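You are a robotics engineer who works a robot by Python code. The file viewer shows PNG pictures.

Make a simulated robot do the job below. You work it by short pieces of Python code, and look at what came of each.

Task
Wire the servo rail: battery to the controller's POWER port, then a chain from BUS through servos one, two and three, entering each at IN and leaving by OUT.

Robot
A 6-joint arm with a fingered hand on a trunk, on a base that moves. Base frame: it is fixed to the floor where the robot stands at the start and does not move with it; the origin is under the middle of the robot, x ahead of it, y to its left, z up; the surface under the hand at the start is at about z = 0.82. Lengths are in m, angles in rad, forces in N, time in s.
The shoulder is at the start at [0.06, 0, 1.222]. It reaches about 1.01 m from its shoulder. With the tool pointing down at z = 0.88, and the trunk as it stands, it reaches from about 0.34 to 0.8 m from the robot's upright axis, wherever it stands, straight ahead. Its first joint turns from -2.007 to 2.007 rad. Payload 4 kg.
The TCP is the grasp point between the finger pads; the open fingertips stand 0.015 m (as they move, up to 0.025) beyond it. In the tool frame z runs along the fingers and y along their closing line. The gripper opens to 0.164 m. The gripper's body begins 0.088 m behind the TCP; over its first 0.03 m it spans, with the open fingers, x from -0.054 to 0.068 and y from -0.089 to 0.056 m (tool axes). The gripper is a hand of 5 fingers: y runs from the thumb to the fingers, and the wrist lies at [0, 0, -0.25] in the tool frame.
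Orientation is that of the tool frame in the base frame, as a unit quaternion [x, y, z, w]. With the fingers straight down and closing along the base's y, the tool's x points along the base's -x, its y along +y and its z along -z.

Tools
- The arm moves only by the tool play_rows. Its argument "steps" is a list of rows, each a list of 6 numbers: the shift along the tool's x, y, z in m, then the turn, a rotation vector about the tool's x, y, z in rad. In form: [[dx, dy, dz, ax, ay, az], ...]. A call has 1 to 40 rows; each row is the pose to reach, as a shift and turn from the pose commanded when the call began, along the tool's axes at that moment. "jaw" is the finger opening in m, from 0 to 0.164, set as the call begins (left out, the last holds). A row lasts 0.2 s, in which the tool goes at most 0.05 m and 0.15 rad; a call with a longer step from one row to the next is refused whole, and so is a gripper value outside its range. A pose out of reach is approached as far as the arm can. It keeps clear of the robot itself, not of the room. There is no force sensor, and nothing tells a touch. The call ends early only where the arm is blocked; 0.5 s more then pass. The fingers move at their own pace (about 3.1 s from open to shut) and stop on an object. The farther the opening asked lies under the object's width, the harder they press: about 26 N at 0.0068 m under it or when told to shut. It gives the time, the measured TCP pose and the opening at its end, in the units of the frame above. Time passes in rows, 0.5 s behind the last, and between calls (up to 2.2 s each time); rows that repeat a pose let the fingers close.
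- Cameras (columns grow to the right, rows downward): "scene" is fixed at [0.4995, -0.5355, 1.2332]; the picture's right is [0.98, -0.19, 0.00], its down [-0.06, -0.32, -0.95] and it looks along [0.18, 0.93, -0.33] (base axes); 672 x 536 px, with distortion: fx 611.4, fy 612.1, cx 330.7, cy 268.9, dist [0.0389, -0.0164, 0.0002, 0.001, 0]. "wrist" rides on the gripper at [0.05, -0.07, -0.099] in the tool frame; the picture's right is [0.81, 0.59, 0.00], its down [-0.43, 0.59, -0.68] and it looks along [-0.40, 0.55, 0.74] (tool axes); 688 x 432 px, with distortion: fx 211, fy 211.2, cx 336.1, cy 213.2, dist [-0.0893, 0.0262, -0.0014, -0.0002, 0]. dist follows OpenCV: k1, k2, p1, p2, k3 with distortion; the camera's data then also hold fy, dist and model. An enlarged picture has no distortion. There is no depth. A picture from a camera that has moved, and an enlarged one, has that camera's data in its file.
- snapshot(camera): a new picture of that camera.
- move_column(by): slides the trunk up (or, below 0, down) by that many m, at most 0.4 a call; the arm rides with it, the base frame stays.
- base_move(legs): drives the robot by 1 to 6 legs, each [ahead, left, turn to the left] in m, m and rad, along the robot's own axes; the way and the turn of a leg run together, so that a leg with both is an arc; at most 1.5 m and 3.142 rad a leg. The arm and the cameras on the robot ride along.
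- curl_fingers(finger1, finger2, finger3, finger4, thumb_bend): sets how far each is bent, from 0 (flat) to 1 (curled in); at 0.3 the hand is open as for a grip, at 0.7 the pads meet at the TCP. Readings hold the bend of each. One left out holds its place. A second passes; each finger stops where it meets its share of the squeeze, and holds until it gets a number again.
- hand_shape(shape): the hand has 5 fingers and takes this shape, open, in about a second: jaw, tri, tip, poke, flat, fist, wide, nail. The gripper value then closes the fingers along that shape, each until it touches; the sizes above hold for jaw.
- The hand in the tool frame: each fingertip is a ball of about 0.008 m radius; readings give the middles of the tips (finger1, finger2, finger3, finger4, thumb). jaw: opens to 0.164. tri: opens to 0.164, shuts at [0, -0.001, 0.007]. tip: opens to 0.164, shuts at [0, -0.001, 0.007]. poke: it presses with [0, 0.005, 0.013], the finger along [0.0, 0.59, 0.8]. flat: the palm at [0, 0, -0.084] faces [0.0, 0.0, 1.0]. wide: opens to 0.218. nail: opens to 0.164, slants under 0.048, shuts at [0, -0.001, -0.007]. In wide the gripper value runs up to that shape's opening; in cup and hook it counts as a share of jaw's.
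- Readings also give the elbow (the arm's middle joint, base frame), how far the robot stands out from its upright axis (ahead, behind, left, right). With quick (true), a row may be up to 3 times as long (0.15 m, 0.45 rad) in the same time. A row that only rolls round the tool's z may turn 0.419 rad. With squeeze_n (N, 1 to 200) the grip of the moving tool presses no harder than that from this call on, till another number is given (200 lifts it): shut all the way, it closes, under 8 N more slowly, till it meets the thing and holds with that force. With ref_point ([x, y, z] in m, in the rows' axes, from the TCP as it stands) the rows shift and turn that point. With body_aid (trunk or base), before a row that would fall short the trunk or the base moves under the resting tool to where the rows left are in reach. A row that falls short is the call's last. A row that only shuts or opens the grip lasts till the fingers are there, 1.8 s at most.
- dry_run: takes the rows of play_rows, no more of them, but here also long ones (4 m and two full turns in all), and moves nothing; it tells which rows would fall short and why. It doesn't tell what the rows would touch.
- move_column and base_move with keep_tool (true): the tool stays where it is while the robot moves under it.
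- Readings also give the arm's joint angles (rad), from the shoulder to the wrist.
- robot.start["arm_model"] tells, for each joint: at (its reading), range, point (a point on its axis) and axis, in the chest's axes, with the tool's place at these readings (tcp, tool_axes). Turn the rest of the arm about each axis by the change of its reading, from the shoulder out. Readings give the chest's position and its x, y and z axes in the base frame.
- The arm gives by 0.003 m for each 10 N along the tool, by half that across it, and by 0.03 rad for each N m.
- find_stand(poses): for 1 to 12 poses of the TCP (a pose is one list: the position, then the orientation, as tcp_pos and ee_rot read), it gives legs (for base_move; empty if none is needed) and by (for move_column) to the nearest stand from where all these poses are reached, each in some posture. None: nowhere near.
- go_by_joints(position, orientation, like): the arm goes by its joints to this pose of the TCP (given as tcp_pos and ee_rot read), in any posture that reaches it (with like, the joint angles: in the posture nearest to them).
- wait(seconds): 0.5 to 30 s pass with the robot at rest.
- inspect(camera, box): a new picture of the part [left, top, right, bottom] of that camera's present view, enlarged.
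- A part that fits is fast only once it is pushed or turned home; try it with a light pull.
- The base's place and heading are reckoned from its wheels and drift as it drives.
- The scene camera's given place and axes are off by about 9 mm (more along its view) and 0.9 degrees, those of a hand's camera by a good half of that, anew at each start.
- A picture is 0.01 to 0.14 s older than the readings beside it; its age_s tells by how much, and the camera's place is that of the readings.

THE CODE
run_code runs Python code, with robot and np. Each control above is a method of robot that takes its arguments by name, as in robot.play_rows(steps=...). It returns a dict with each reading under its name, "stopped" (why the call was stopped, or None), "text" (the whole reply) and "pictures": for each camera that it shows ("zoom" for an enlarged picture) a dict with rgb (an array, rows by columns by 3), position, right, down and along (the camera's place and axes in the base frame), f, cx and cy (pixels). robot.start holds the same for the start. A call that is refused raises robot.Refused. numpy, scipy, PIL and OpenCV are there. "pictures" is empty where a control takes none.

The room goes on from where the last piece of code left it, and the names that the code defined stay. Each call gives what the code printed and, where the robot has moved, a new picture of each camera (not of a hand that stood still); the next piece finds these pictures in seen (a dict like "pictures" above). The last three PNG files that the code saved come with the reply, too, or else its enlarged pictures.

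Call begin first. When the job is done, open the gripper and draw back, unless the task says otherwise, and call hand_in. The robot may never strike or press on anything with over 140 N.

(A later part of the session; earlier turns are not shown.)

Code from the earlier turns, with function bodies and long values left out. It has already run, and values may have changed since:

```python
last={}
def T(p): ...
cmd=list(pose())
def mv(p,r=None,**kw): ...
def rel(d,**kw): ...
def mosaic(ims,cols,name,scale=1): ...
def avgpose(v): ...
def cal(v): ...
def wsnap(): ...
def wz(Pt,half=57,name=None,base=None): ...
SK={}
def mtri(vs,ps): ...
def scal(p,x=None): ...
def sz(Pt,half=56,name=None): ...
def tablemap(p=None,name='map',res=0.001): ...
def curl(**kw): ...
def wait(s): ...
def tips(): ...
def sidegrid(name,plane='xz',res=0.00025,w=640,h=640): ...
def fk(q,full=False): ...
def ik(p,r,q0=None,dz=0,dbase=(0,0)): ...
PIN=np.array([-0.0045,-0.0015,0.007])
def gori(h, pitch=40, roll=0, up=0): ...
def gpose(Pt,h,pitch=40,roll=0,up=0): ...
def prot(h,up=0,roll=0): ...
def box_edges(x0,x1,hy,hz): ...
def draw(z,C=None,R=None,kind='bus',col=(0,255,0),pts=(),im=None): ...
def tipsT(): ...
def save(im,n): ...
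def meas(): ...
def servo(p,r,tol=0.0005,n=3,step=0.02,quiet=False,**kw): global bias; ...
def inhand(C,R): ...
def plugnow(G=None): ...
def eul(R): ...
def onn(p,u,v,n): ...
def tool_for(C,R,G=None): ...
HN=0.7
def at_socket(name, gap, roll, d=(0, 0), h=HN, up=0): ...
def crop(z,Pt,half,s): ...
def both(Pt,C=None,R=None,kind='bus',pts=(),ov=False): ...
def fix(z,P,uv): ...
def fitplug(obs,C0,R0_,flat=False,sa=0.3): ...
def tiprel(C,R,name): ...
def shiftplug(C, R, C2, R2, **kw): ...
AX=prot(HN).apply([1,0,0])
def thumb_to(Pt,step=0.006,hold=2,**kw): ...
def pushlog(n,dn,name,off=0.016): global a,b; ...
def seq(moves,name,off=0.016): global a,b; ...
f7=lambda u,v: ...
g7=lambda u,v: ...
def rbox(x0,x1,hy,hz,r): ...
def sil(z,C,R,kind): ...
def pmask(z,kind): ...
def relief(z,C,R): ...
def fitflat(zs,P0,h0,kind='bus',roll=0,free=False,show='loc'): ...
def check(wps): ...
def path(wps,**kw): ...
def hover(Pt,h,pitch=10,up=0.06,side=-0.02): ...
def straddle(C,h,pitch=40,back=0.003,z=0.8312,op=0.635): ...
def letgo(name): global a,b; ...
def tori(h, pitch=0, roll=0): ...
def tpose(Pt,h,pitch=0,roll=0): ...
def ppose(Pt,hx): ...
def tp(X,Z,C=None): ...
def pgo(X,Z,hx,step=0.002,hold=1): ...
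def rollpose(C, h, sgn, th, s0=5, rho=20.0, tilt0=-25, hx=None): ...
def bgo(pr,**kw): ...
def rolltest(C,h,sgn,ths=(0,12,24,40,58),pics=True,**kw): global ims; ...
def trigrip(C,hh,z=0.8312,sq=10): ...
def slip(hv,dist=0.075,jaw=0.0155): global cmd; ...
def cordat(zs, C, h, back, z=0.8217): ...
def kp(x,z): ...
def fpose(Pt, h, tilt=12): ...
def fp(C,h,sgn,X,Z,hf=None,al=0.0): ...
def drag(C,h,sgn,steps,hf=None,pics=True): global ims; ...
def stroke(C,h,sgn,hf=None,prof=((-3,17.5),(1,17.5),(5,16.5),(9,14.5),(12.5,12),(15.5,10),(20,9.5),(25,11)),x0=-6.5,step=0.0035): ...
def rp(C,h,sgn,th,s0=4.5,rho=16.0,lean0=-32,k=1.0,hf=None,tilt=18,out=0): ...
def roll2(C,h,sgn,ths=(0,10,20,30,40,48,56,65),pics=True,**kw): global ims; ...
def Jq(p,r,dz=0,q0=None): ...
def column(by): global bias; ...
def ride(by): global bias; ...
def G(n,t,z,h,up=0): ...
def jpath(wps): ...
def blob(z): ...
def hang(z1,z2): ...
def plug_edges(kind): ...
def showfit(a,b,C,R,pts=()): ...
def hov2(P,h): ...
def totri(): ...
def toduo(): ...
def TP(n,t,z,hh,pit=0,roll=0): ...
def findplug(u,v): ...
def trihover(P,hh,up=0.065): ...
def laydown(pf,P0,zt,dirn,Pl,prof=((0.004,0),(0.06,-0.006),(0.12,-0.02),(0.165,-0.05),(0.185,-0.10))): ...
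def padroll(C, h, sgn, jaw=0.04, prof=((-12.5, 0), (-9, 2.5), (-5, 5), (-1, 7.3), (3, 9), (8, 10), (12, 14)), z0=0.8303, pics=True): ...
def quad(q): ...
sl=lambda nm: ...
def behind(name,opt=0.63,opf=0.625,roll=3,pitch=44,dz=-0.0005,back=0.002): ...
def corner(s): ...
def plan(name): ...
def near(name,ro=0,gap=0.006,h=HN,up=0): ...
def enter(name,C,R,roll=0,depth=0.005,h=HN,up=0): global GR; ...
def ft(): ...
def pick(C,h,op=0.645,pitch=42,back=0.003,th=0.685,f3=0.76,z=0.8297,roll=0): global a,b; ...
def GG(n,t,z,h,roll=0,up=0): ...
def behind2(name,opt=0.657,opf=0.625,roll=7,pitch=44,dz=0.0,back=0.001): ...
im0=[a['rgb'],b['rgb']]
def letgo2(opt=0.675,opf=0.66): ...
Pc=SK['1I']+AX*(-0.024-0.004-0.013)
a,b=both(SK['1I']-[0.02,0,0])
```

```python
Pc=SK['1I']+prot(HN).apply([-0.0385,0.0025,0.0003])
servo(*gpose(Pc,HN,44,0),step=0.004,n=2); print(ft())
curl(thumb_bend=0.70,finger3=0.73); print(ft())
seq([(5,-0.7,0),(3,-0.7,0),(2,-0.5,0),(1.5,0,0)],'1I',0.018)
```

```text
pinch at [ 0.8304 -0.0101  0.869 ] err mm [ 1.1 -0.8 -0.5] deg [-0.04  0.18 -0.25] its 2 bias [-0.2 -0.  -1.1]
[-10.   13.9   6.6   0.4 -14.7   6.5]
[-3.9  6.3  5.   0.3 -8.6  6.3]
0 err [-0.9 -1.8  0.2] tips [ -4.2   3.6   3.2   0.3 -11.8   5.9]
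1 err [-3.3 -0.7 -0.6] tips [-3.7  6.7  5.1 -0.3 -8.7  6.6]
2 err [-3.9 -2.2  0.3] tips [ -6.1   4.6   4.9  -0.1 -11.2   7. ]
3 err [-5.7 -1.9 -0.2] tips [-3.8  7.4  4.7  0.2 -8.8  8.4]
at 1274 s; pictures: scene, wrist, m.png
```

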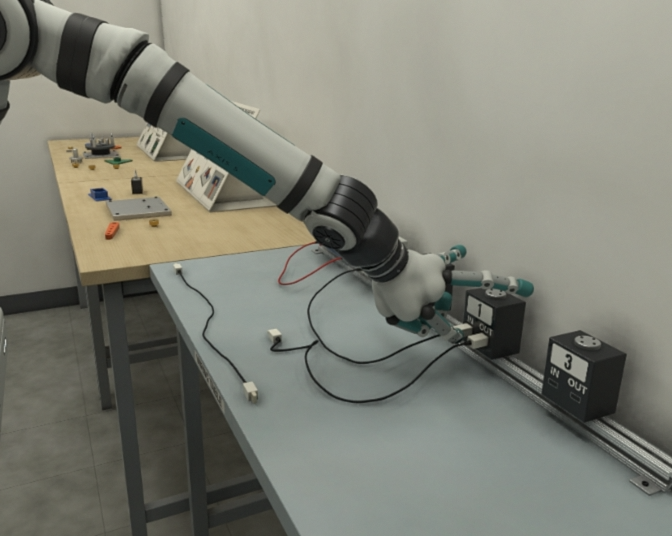

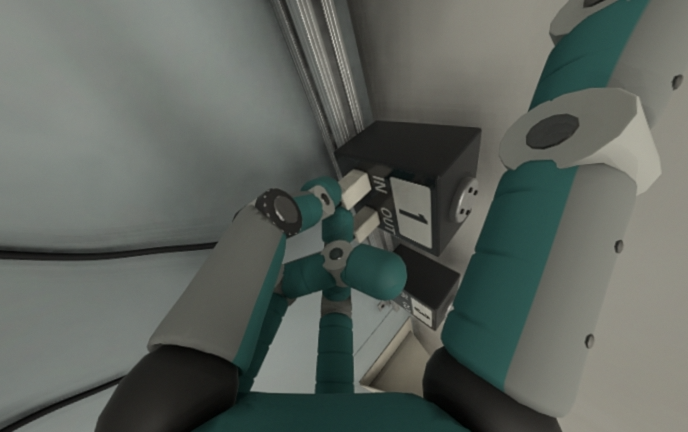

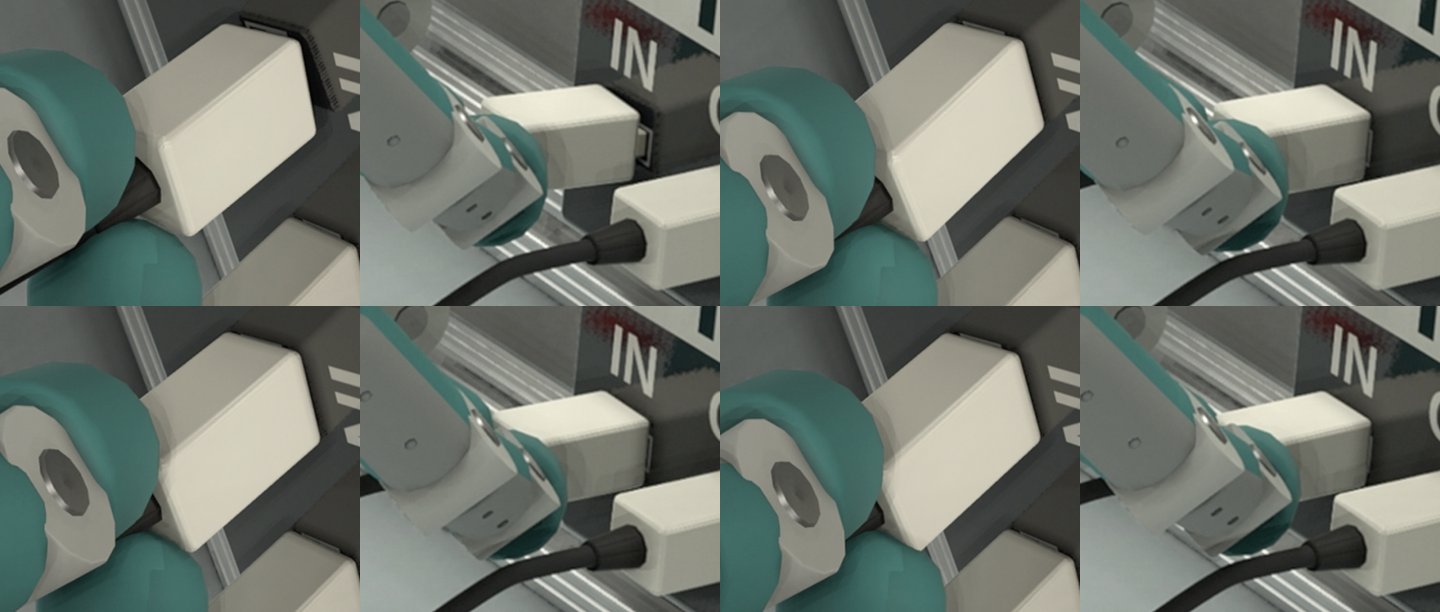

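```python
def letgo2(opt=0.675,opf=0.665):
    rel(-AX*0.005,step=0.002,hold=0,quiet=True)
    curl(thumb_bend=opt,finger3=opf); print(ft())
    rel(-AX*0.004,step=0.002,hold=0,quiet=True)
    rel([-0.003,0,0.03],step=0.006,hold=1,quiet=True); print(ft())
letgo2()
path([GG(0.78,0.0,0.94,0),GG(0.66,0.08,0.94,55,0,-4)],step=0.03,hold=0,quiet=True)
curl(thumb_bend=0.645,finger3=0.645)
save(sz(SK['1I']+[-0.012,-0.017,0],30)['rgb'],'z')
Px=findplug(274,335)
jpath([hov2(Px,85),gpose(Px,83,42)])
mv(*hov2(Px,85),hold=2,astep=0.1)
Cx,Rx=fitflat([wz(Px,57),sz(Px)],Px,85,'bus',roll=90); hx=eul(Rx)[0]
```

```text
[ -9.   12.8   5.9   0.3 -13.9   6.1]
[ -9.   12.8   5.9   0.3 -13.9   6.1]
[0.6521 0.1073 0.8944] [ 0.45  0.39  1.72  0.63  1.36 -0.92] 0.0 minJ5 1.23
[0.6367 0.1612 0.8344] [ 0.4   0.4   1.9   0.76  1.2  -1.01] 0.0 minJ5 1.2
  at [0.6506 0.1055 0.8932] err mm [-1.5 -1.8 -1.2] deg [0.29 0.08 0.22] w 0.1053
plug [0.6367 0.158  0.826 ] h,up,roll [89.3 -0.  90. ] misfit 0.085
at 1284 s; pictures: scene, wrist, z.png, loc.png
```

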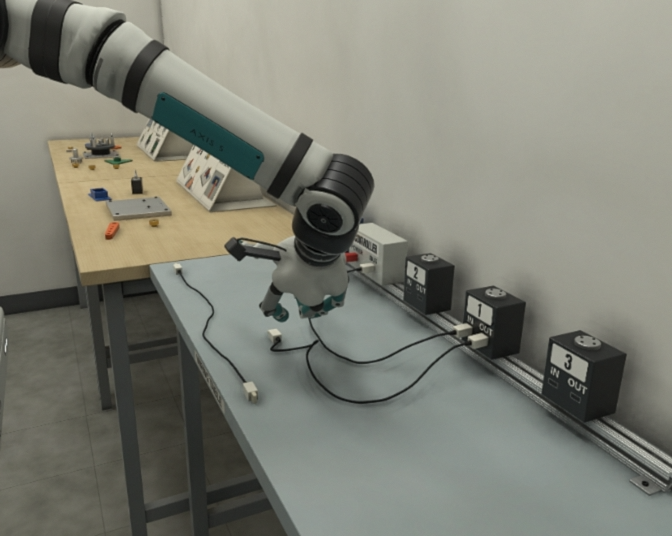

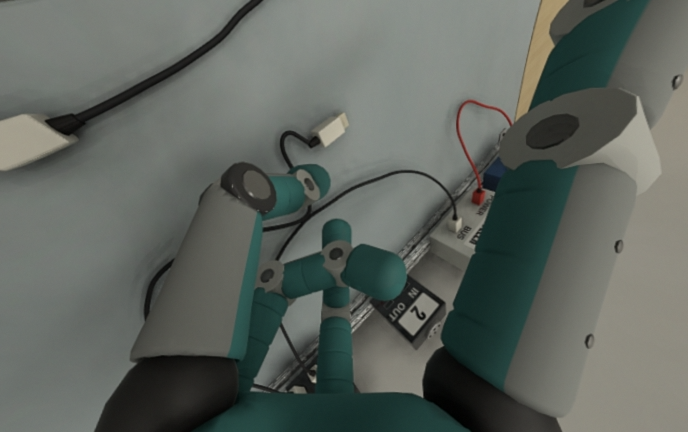

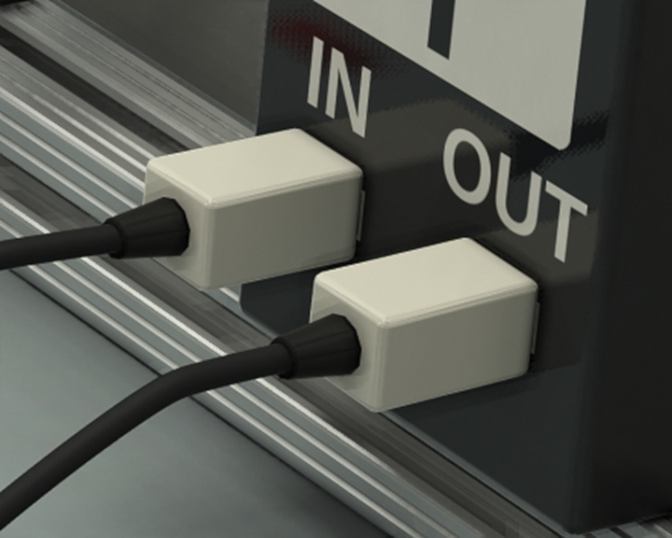

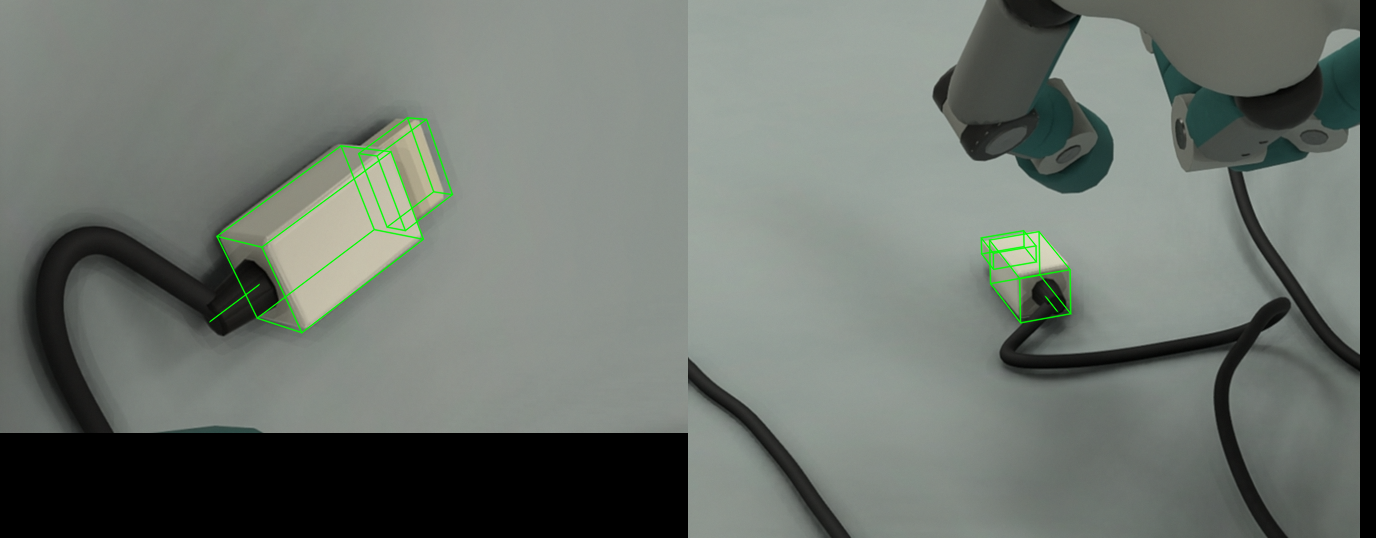

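```python
pick(Cx,hx,op=0.65,th=0.69,pitch=43)
assert np.linalg.norm(ft()[:3]-ft()[3:])>21
path([GG(0.67,0.17,0.91,60),GG(0.775,0.15,0.89,0,15)],step=0.015,astep=0.08,hold=2)
Pp=T(cmd[0]+cmd[1].apply(PIN)); a,b=both(Pp+[0.008,0.002,0]); print(ft())
```

```text
J [ 0.41  0.44  0.    1.85  0.73  1.27 -1.05] [0.567  0.2198 0.917  0.7082 0.2119 0.9095]
  pinch at [0.6368 0.1547 0.8347] err mm [ 0.2 -0.3  0.5] deg [ 0.25 -0.12  0.1 ] its 1 bias [-0.4  0.6 -0.6]
   z 0.8338 cmd 0.8332 defl 0.0
   z 0.8327 cmd 0.8322 defl 0.0
   z 0.8319 cmd 0.8312 defl 0.0
   z 0.8305 cmd 0.8302 defl 0.0
   z 0.8301 cmd 0.8292 defl 0.0
   z 0.83 cmd 0.8282 defl 0.0
   z 0.8298 cmd 0.8272 defl 1.1
[0.0, 0.08, 0.67, 1.0, 0.67] [ -5.7  13.8   7.1   0.2 -10.6   6.5]
[0.0, 0.08, 0.68, 1.0, 0.69] [ -5.5  11.9   6.    0.6 -12.1   7.5]
  at [0.7731 0.1477 0.8977] err mm [-0.5 -0.1 -0.3] deg [ 0.18  0.03 -0.33] w 0.1069
[ -5.5  11.9   6.    0.6 -12.1   7.5]
at 1300 s; pictures: scene, wrist, m.png, a.png, b.png
```

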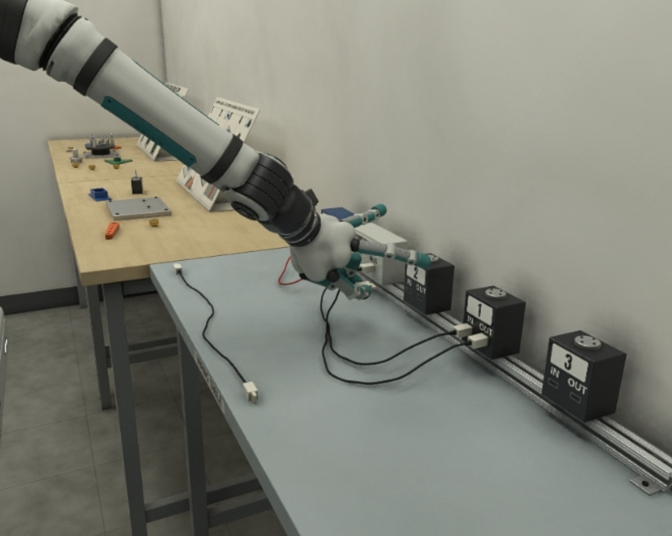

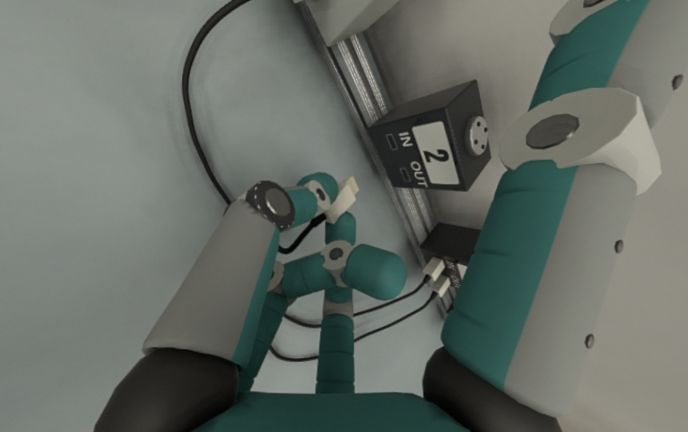

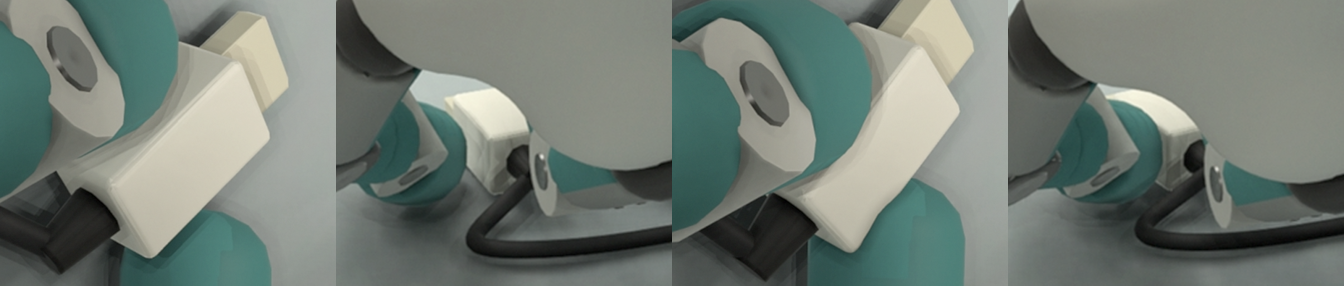

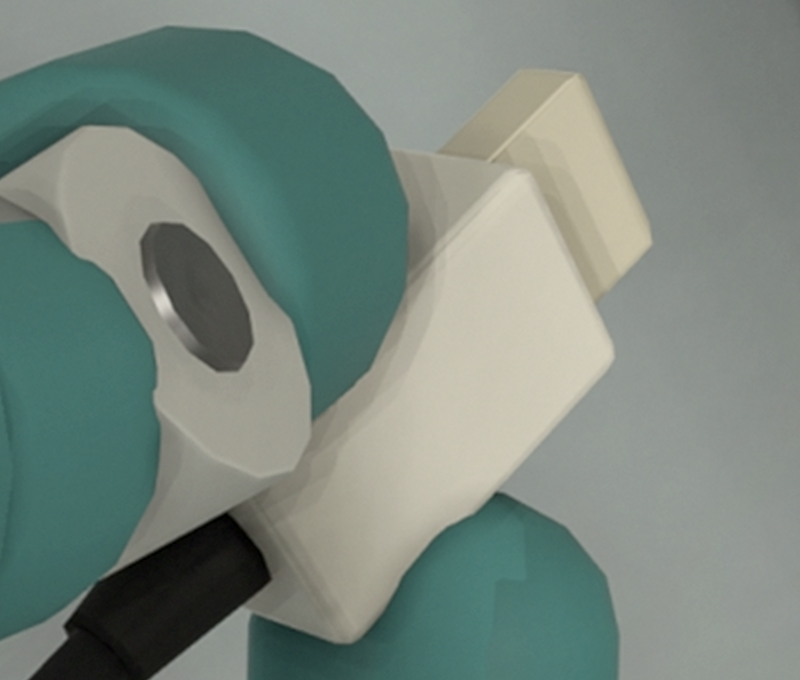

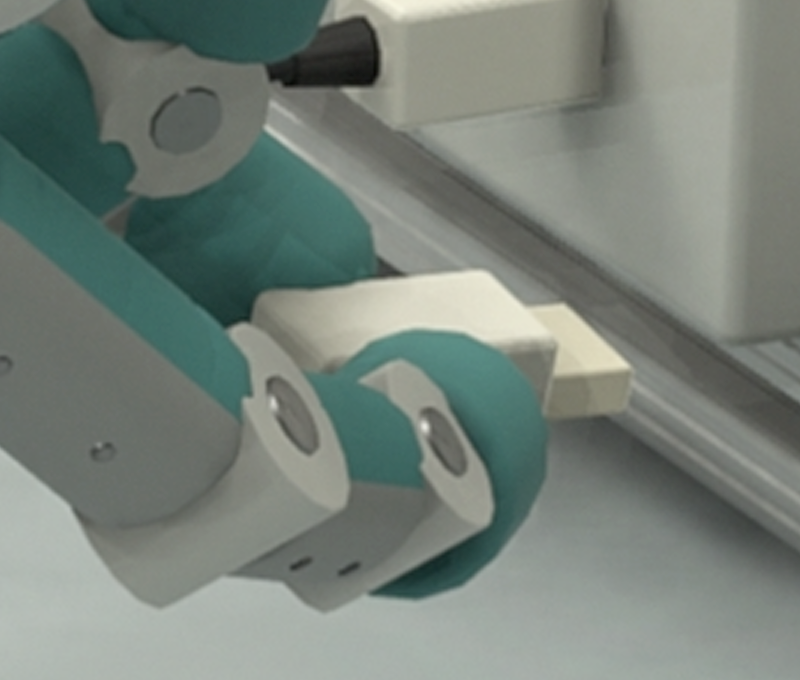

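```python
C,R=fitplug([(a,{'FTL':(524,174),'FTR':(610,355),'RTR':(348,638),'bTL':(578,75),'bTR':(648,238),'bBL':(522,72),'eTL':(412,285),'eTR':(505,478)}),(b,{'FTL':(484,272),'FTR':(550,340),'RTL':(260,297),'bTL':(563,306),'bTR':(628,372),'bBR':(625,410)})],Pp,prot(3,0,5),sa=1)
showfit(a,b,C,R); GR=inhand(C,R); plan('2I')
p,r=tool_for(*at_socket('2I',-0.005,0)); Tp=np.array([T(p+r.apply(x)) for x in last['fingertips']])
if Tp[0,2]>0.945 and Tp[1,2]>0.91 and Tp[1,1]<0.08 and Tp[:,0].max()<0.927:
    a,b=near('2I',0); C,R=plugnow(); print(C,eul(R))
```

```text
plug [0.781  0.1499 0.8875] h,up,roll [ 2.4 -5.   7.8] rms mm 0.35
[[0.8941 0.208  0.9731]
 [0.8923 0.0688 0.9471]
 [0.8432 0.1354 0.8722]
 [0.8183 0.1417 0.9247]
 [0.8435 0.1602 0.8733]] ([0.13, 0.36, 1.9, 1.44, 0.17, -0.16], np.float64(0.0))
z [ 0.759   0.0777 -0.6465] cam [0.7823 0.2185 0.9732]
tips at half depth [0.8941 0.208  0.9731 0.8923 0.0688 0.9471] [ 0.13  0.36  0.    1.9   1.44  0.17 -0.16]
  pinch at [0.8307 0.1491 0.8715] err mm [-0.2  0.5  0.6] deg [ 0.27  0.14 -0.08] its 2 bias [-0.3 -0.  -0.3]
[ -5.5  11.9   6.    0.6 -12.1   7.5]
[0.8372 0.1485 0.8703] [ 0.6 -0.1  0.3]
at 1303 s; pictures: scene, wrist, m.png, a.png, b.png
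```

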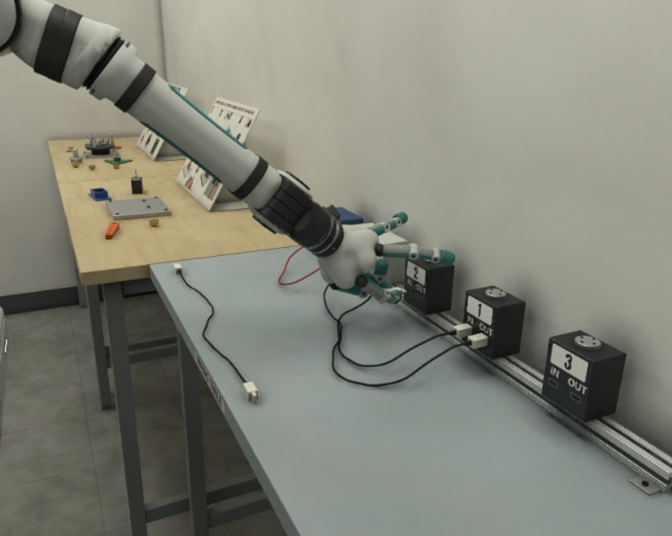

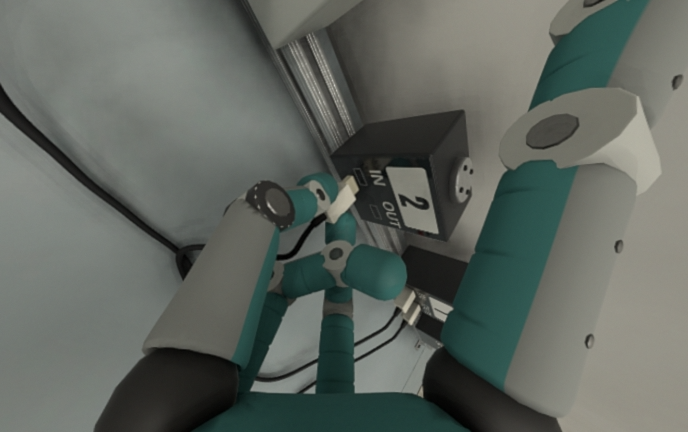

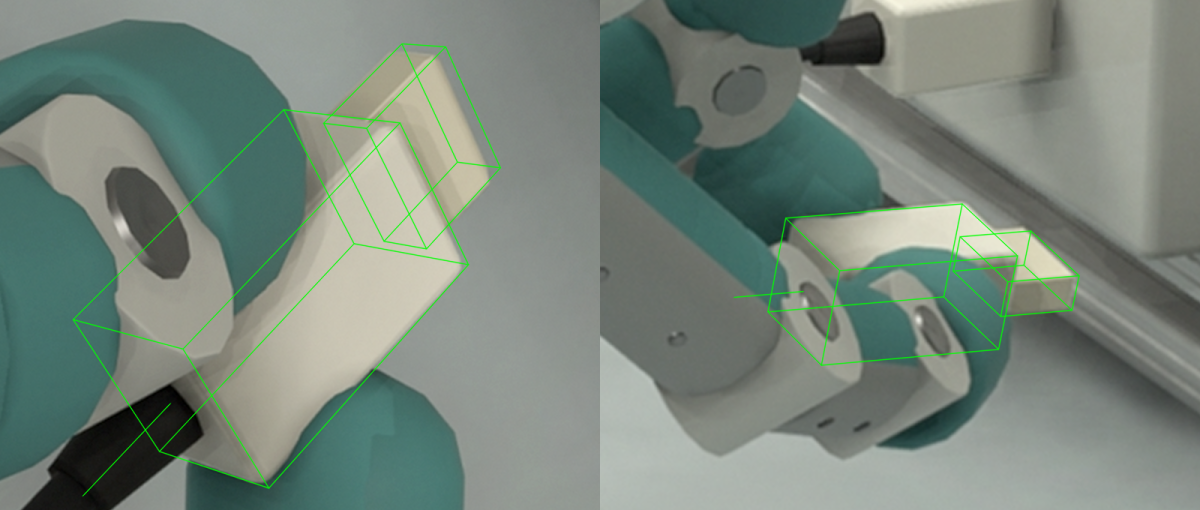

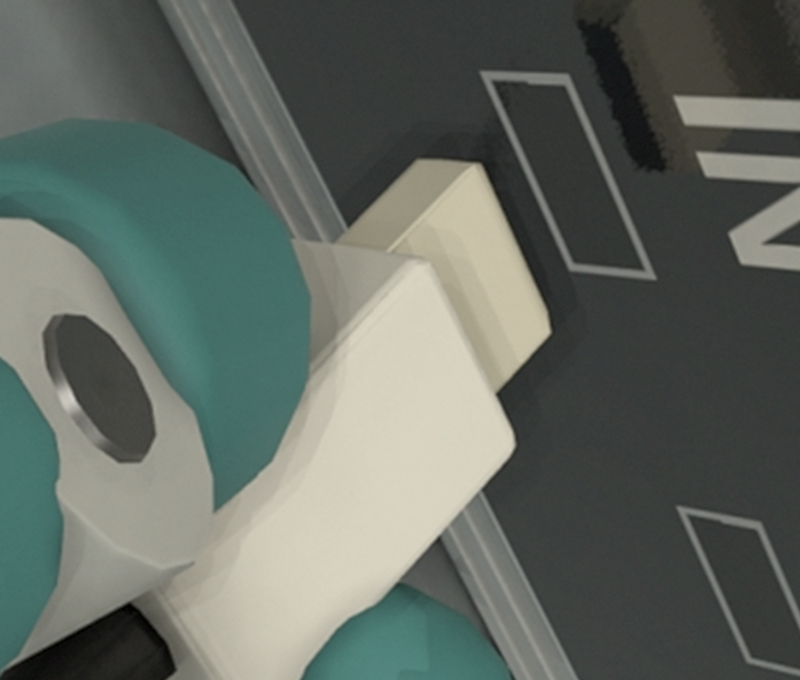

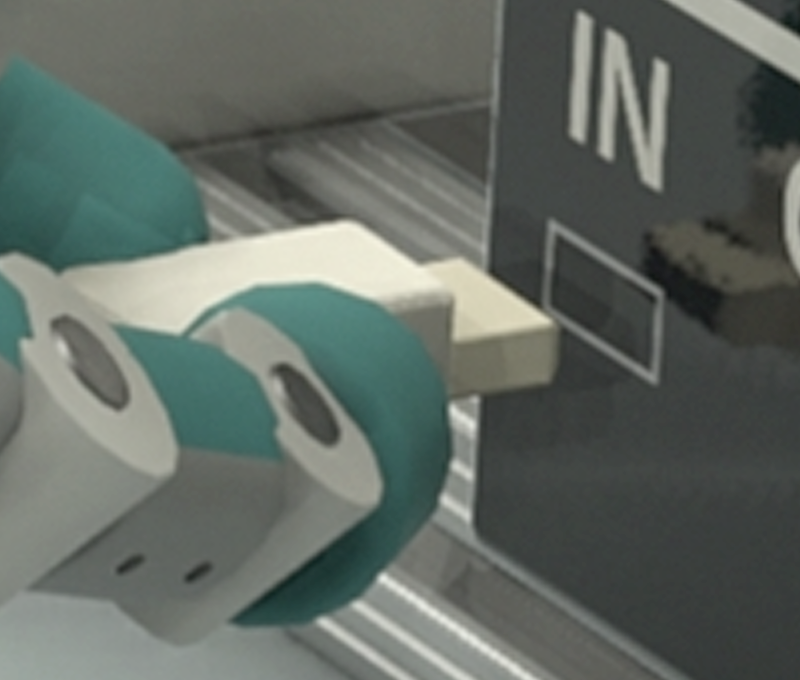

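```python
a2=fix(a,SK['2I'],quad([(482,73),(570,76),(654,277),(571,269)])); b2=fix(b,SK['2I'],quad([(552,221),(662,291),(657,381),(546,308)]))
C,R=fitplug([(a2,{'FTL':(424,262),'FTR':(512,442),'bTL':(479,165),'bTR':(547,328),'bBL':(420,162),'eTL':(312,375),'eTR':(410,565)}),(b2,{'FTL':(350,223),'FTR':(447,296),'bTL':(459,260),'bTR':(553,325),'bBR':(550,378),'eTL':(230,240)})],C,R,sa=0.1)
d=tiprel(C,R,'2I'); showfit(a2,b2,C,R,pts=sl('2I'))
if np.abs(d[1:]).max()<3 and abs(eul(R)[2])<7: enter('2I',C,R,roll=0,depth=0.0045,up=-1)
```

```text
shift mm [-0.   0.5 -0.3]
  shift mm [-0.1 -0.1 -0.4]
plug [0.8373 0.1489 0.8697] h,up,roll [ 0.6 -2.   0.3] rms mm 0.3
  tip rel socket (in, left, up) mm [-6.1  0.7 -0.8]
0 err [-2.   0.6 -0.1] tips [ -5.5  11.9   6.    0.6 -12.1   7.5]
at 1305 s; pictures: scene, wrist, m.png, a.png, b.png
```

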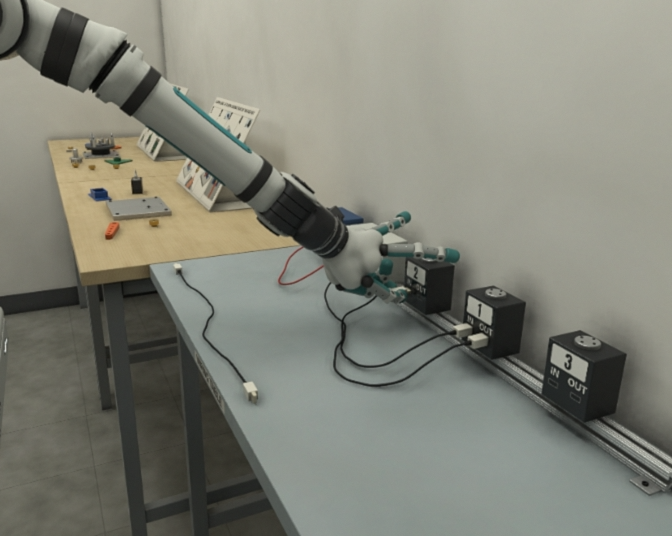

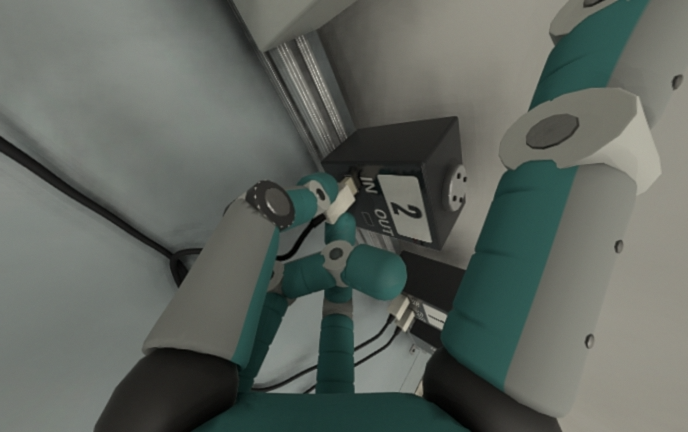

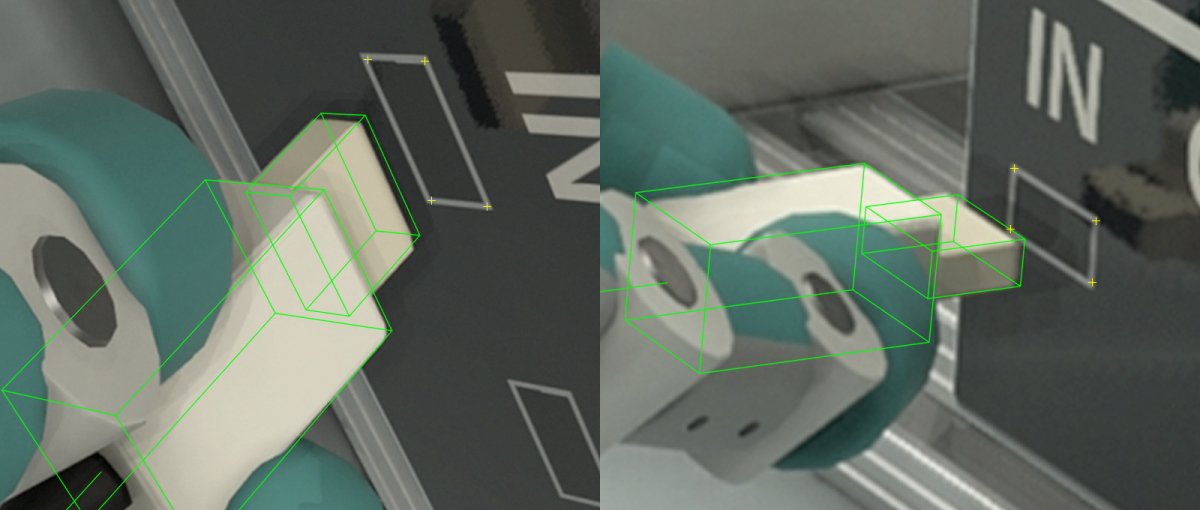

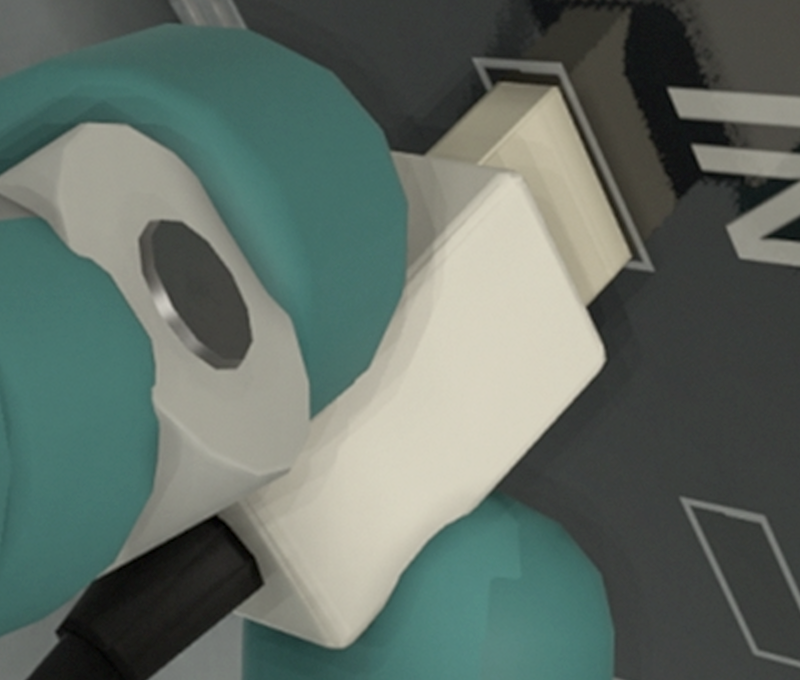

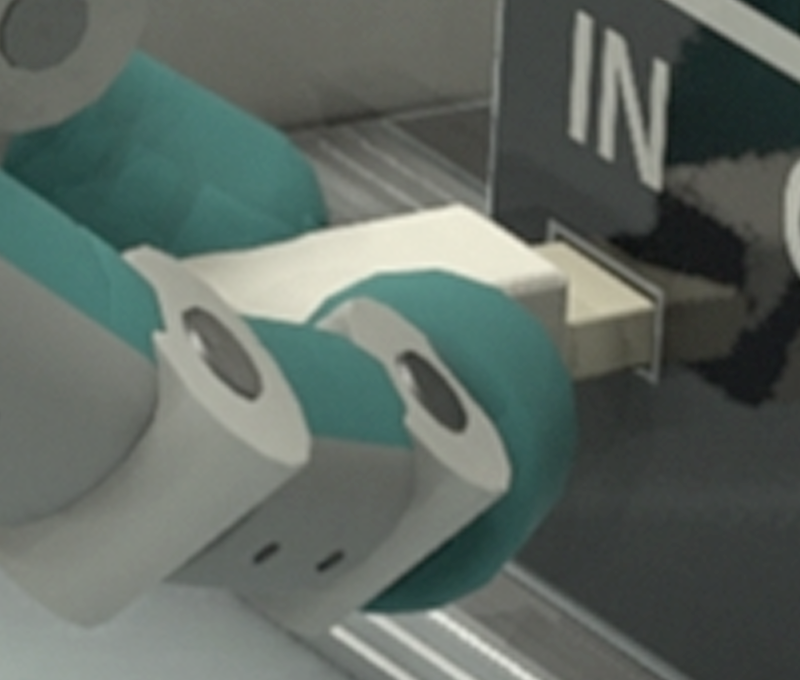

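```python
seq([(2.5,0.5,0),(1.5,0,0)],'2I')
a,b=behind2('2I',opt=0.65,opf=0.635,roll=3); print(ft())
```

```text
0 err [-2.  -0.4  0.6] tips [ -6.1  11.3   6.4   0.6 -12.1   7.5]
1 err [-2.5  0.2  0.3] tips [ -6.1  11.3   6.4   0.6 -12.1   7.5]
[-12.9  18.1   7.7  -0.1 -19.2   7.2]
  pinch at [0.8259 0.1478 0.8701] err mm [ 0.4 -0.1  0.4] deg [-0.09 -0.26 -0.05] its 2 bias [-0.7  1.   0. ]
[-12.9  18.1   7.7   0.1 -17.7   6.8]
at 1313 s; pictures: scene, wrist, m.png, a.png, b.png
```

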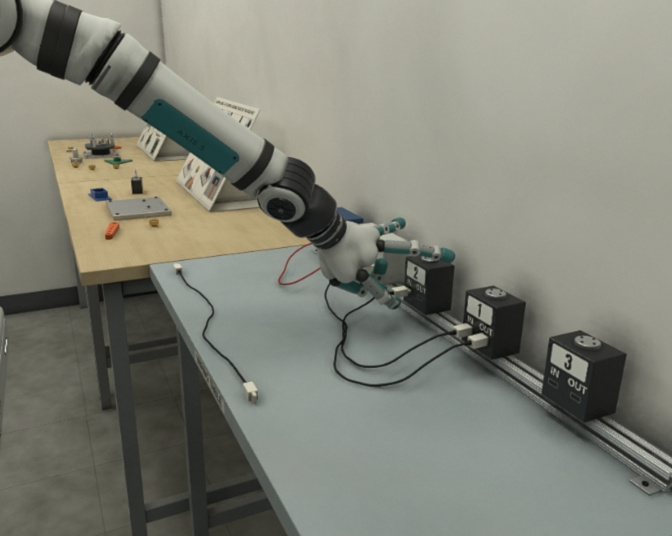

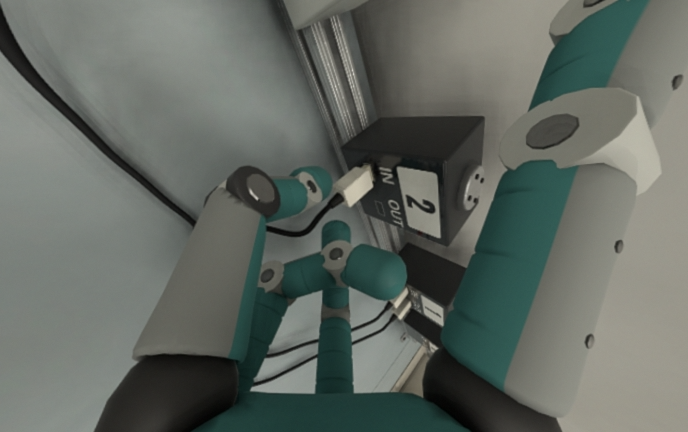

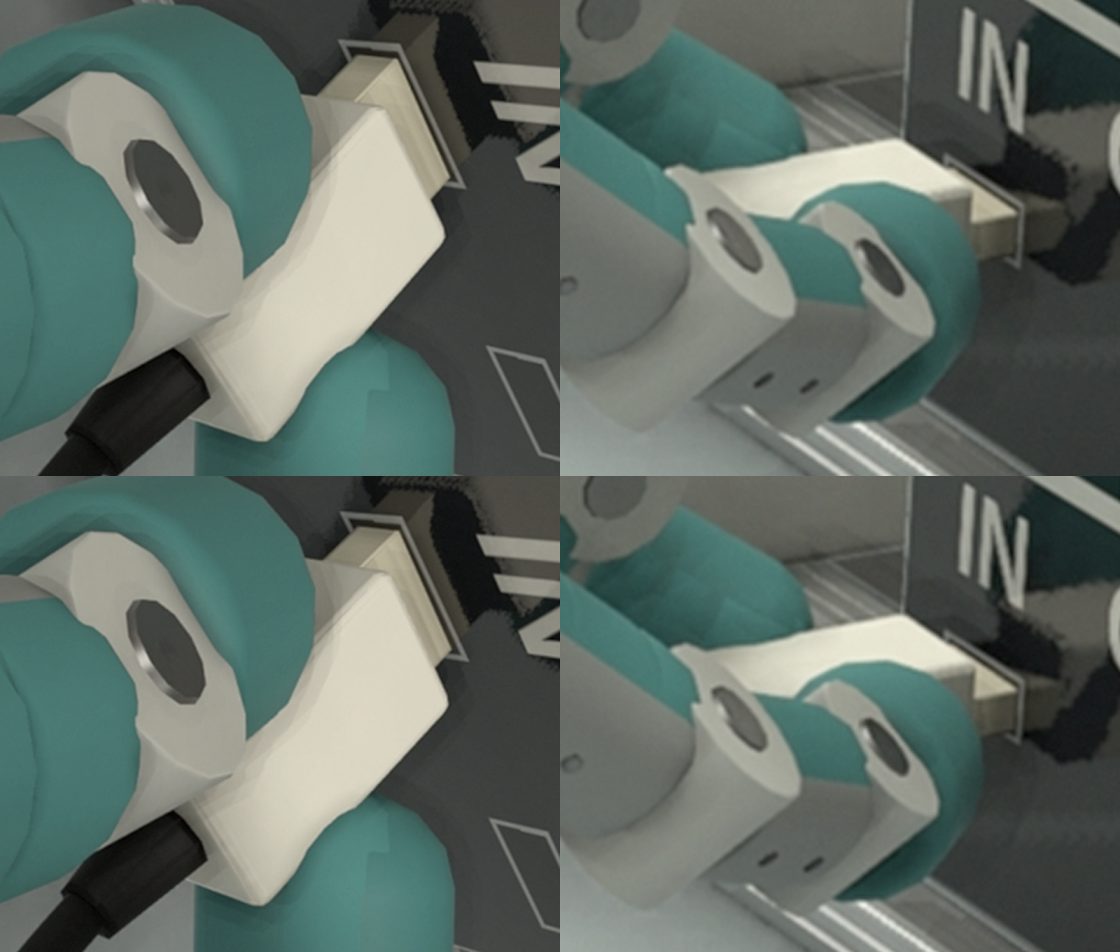

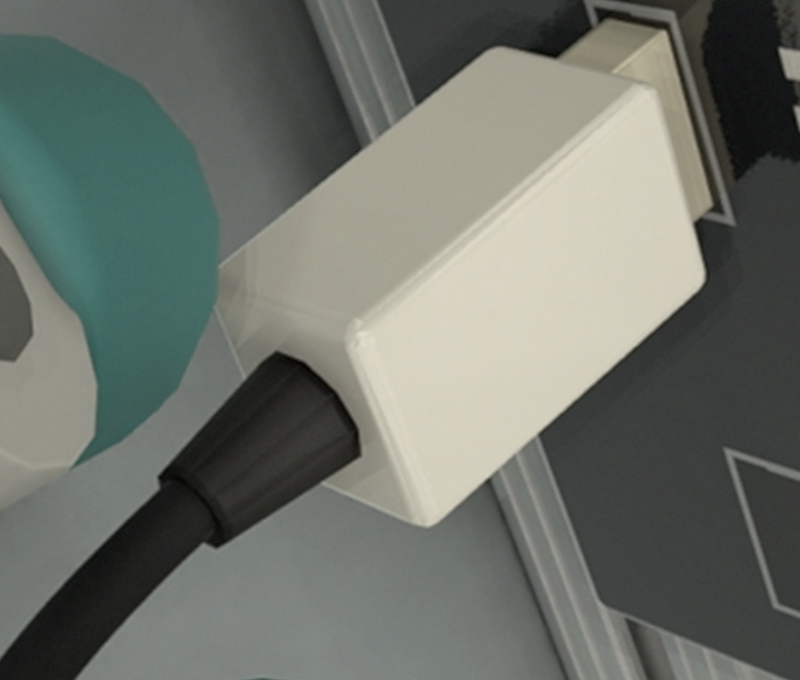

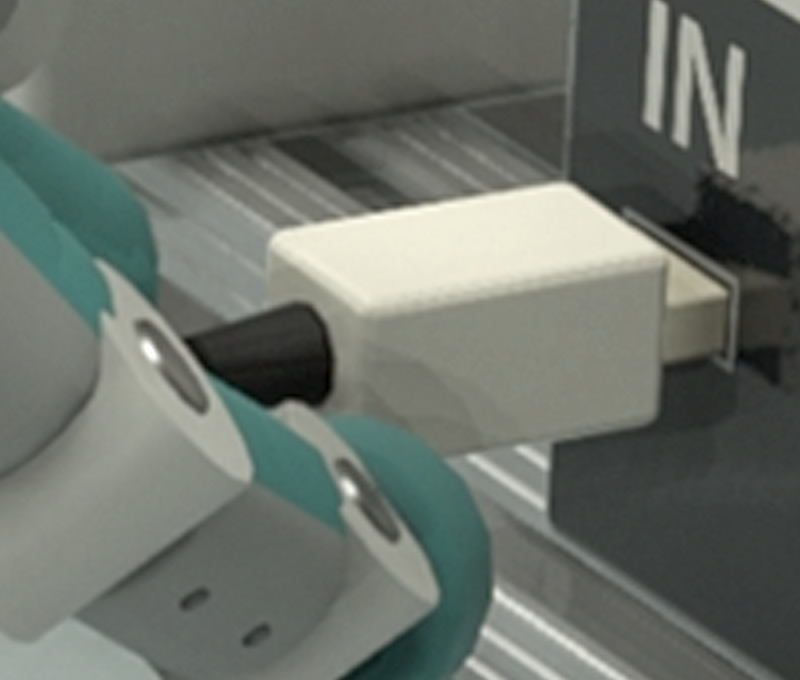

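```python
print(ft())
```

```text
[-12.9  18.1   7.7   0.1 -17.7   6.8]
at 1313 s; pictures: none, as the robot has not moved
```

```python
curl(thumb_bend=0.70,finger3=0.73); print(ft())
seq([(5,0,0.5),(3,0.5,0),(2.5,0,0),(2.5,0,0)],'2I',0.018)
```

```text
[-5.   6.8  6.3  0.3 -8.9  6.3]
0 err [-1.9  0.2 -1.8] tips [-6.1  6.   6.5  0.1 -9.5  5.7]
1 err [-3.8  0.7 -1.8] tips [-7.4  5.9  5.7 -0.2 -8.8  8.6]
2 err [-3.9 -1.3 -1.5] tips [-6.5  8.3  6.7 -0.8 -6.6  5.9]
3 err [-3.7 -0.8  0. ] tips [-6.5  8.3  6.7 -0.8 -6.6  5.9]
at 1320 s; pictures: scene, wrist, m.png
```

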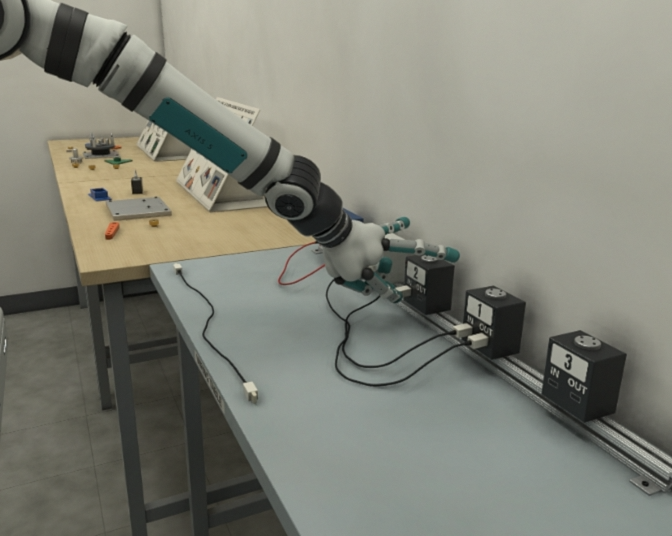

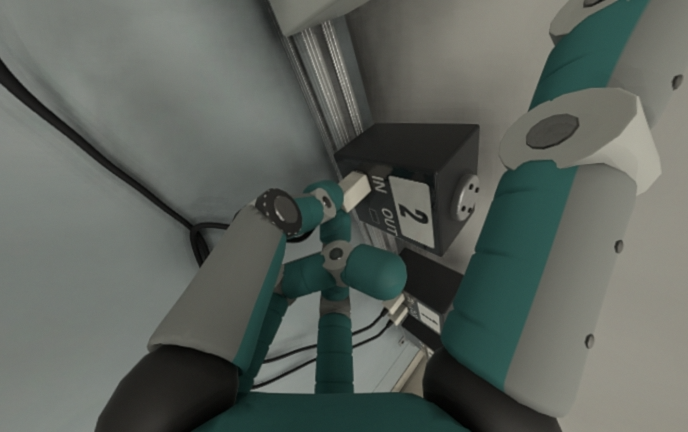

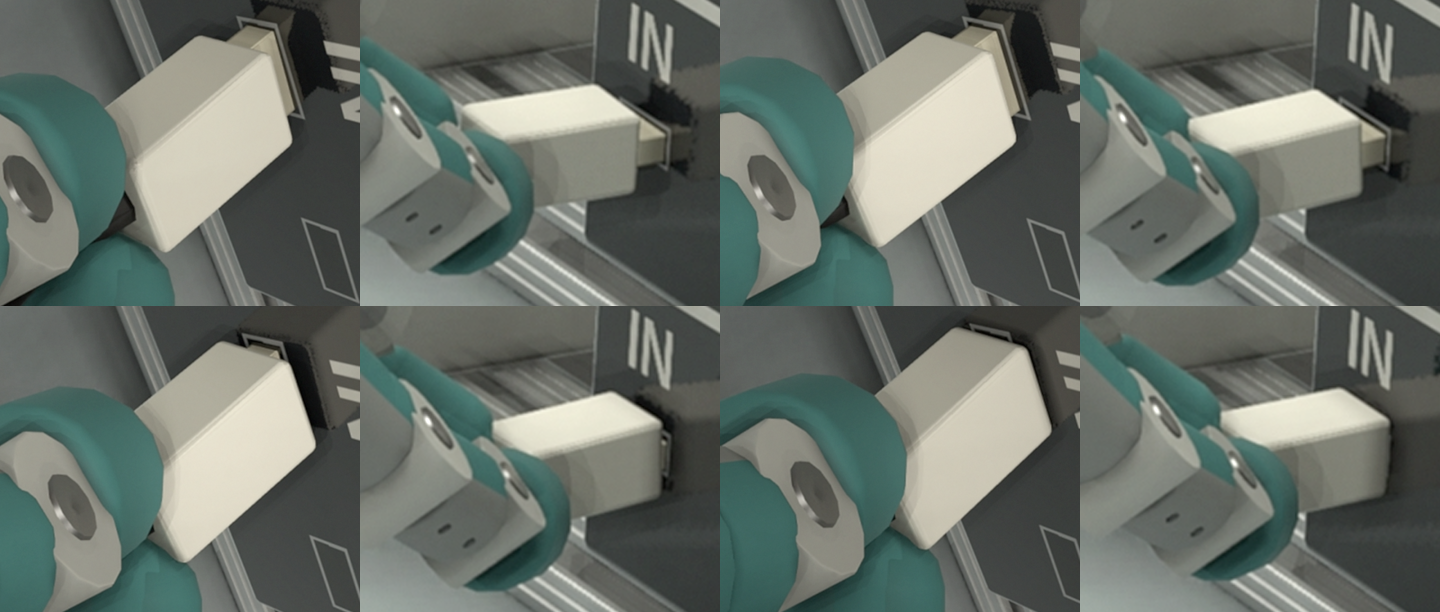

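```python
seq([(1.5,0,0)],'2I',0.018)
```

```text
0 err [-4.7 -0.5  0.1] tips [-6.5  8.3  6.7 -0.8 -6.6  5.9]
at 1321 s; pictures: scene, wrist, a.png, b.png
```

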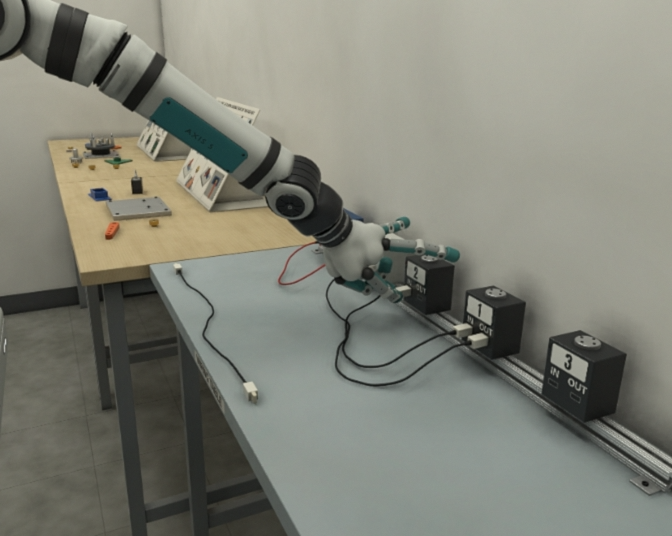

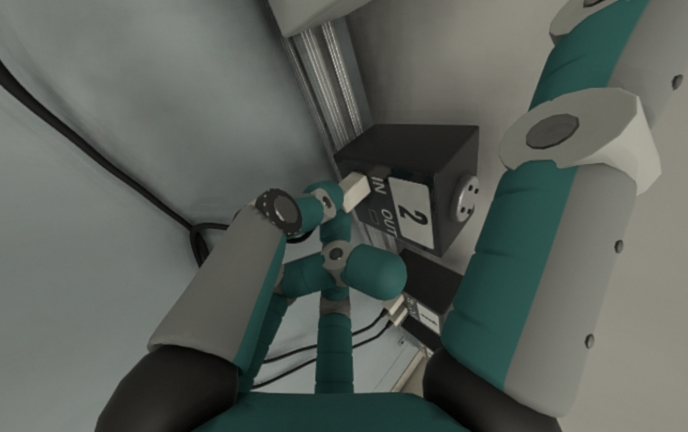

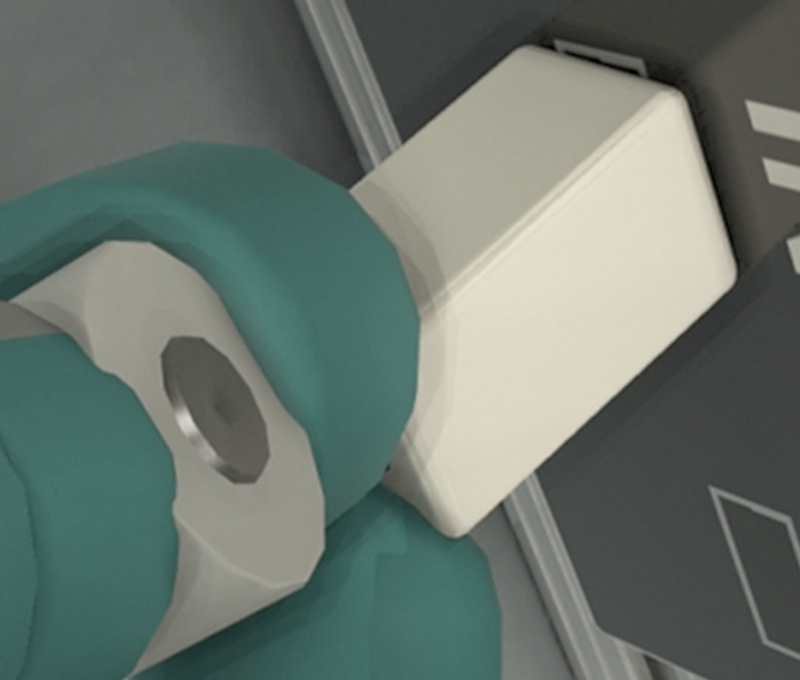

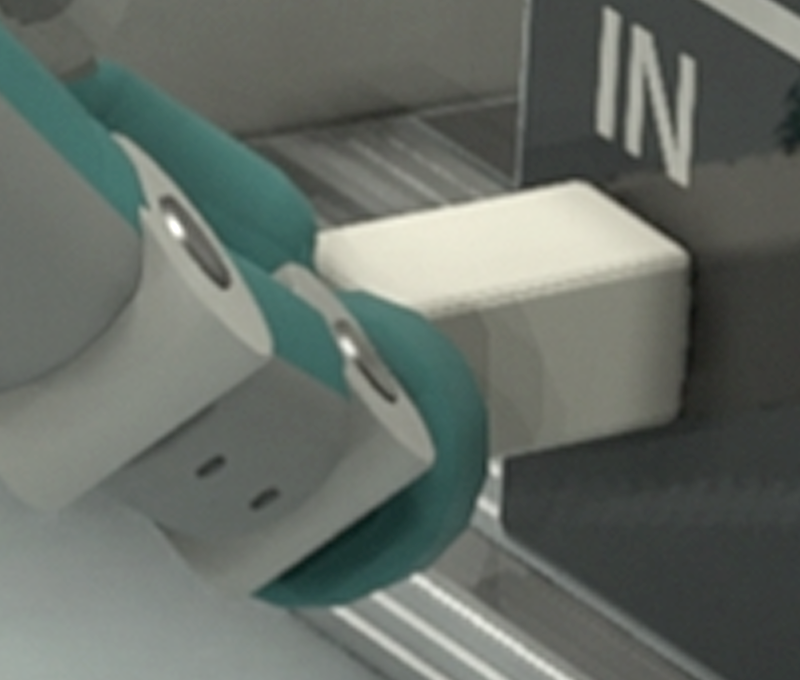

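```python
letgo2()
a,b=both(SK['2I']-[0.014,0,0])
```

```text
[ -9.8  12.4   7.2   0.  -14.8   6.4]
[ -9.8  12.4   7.2   0.  -14.8   6.4]
at 1325 s; pictures: scene, wrist, a.png, b.png
```

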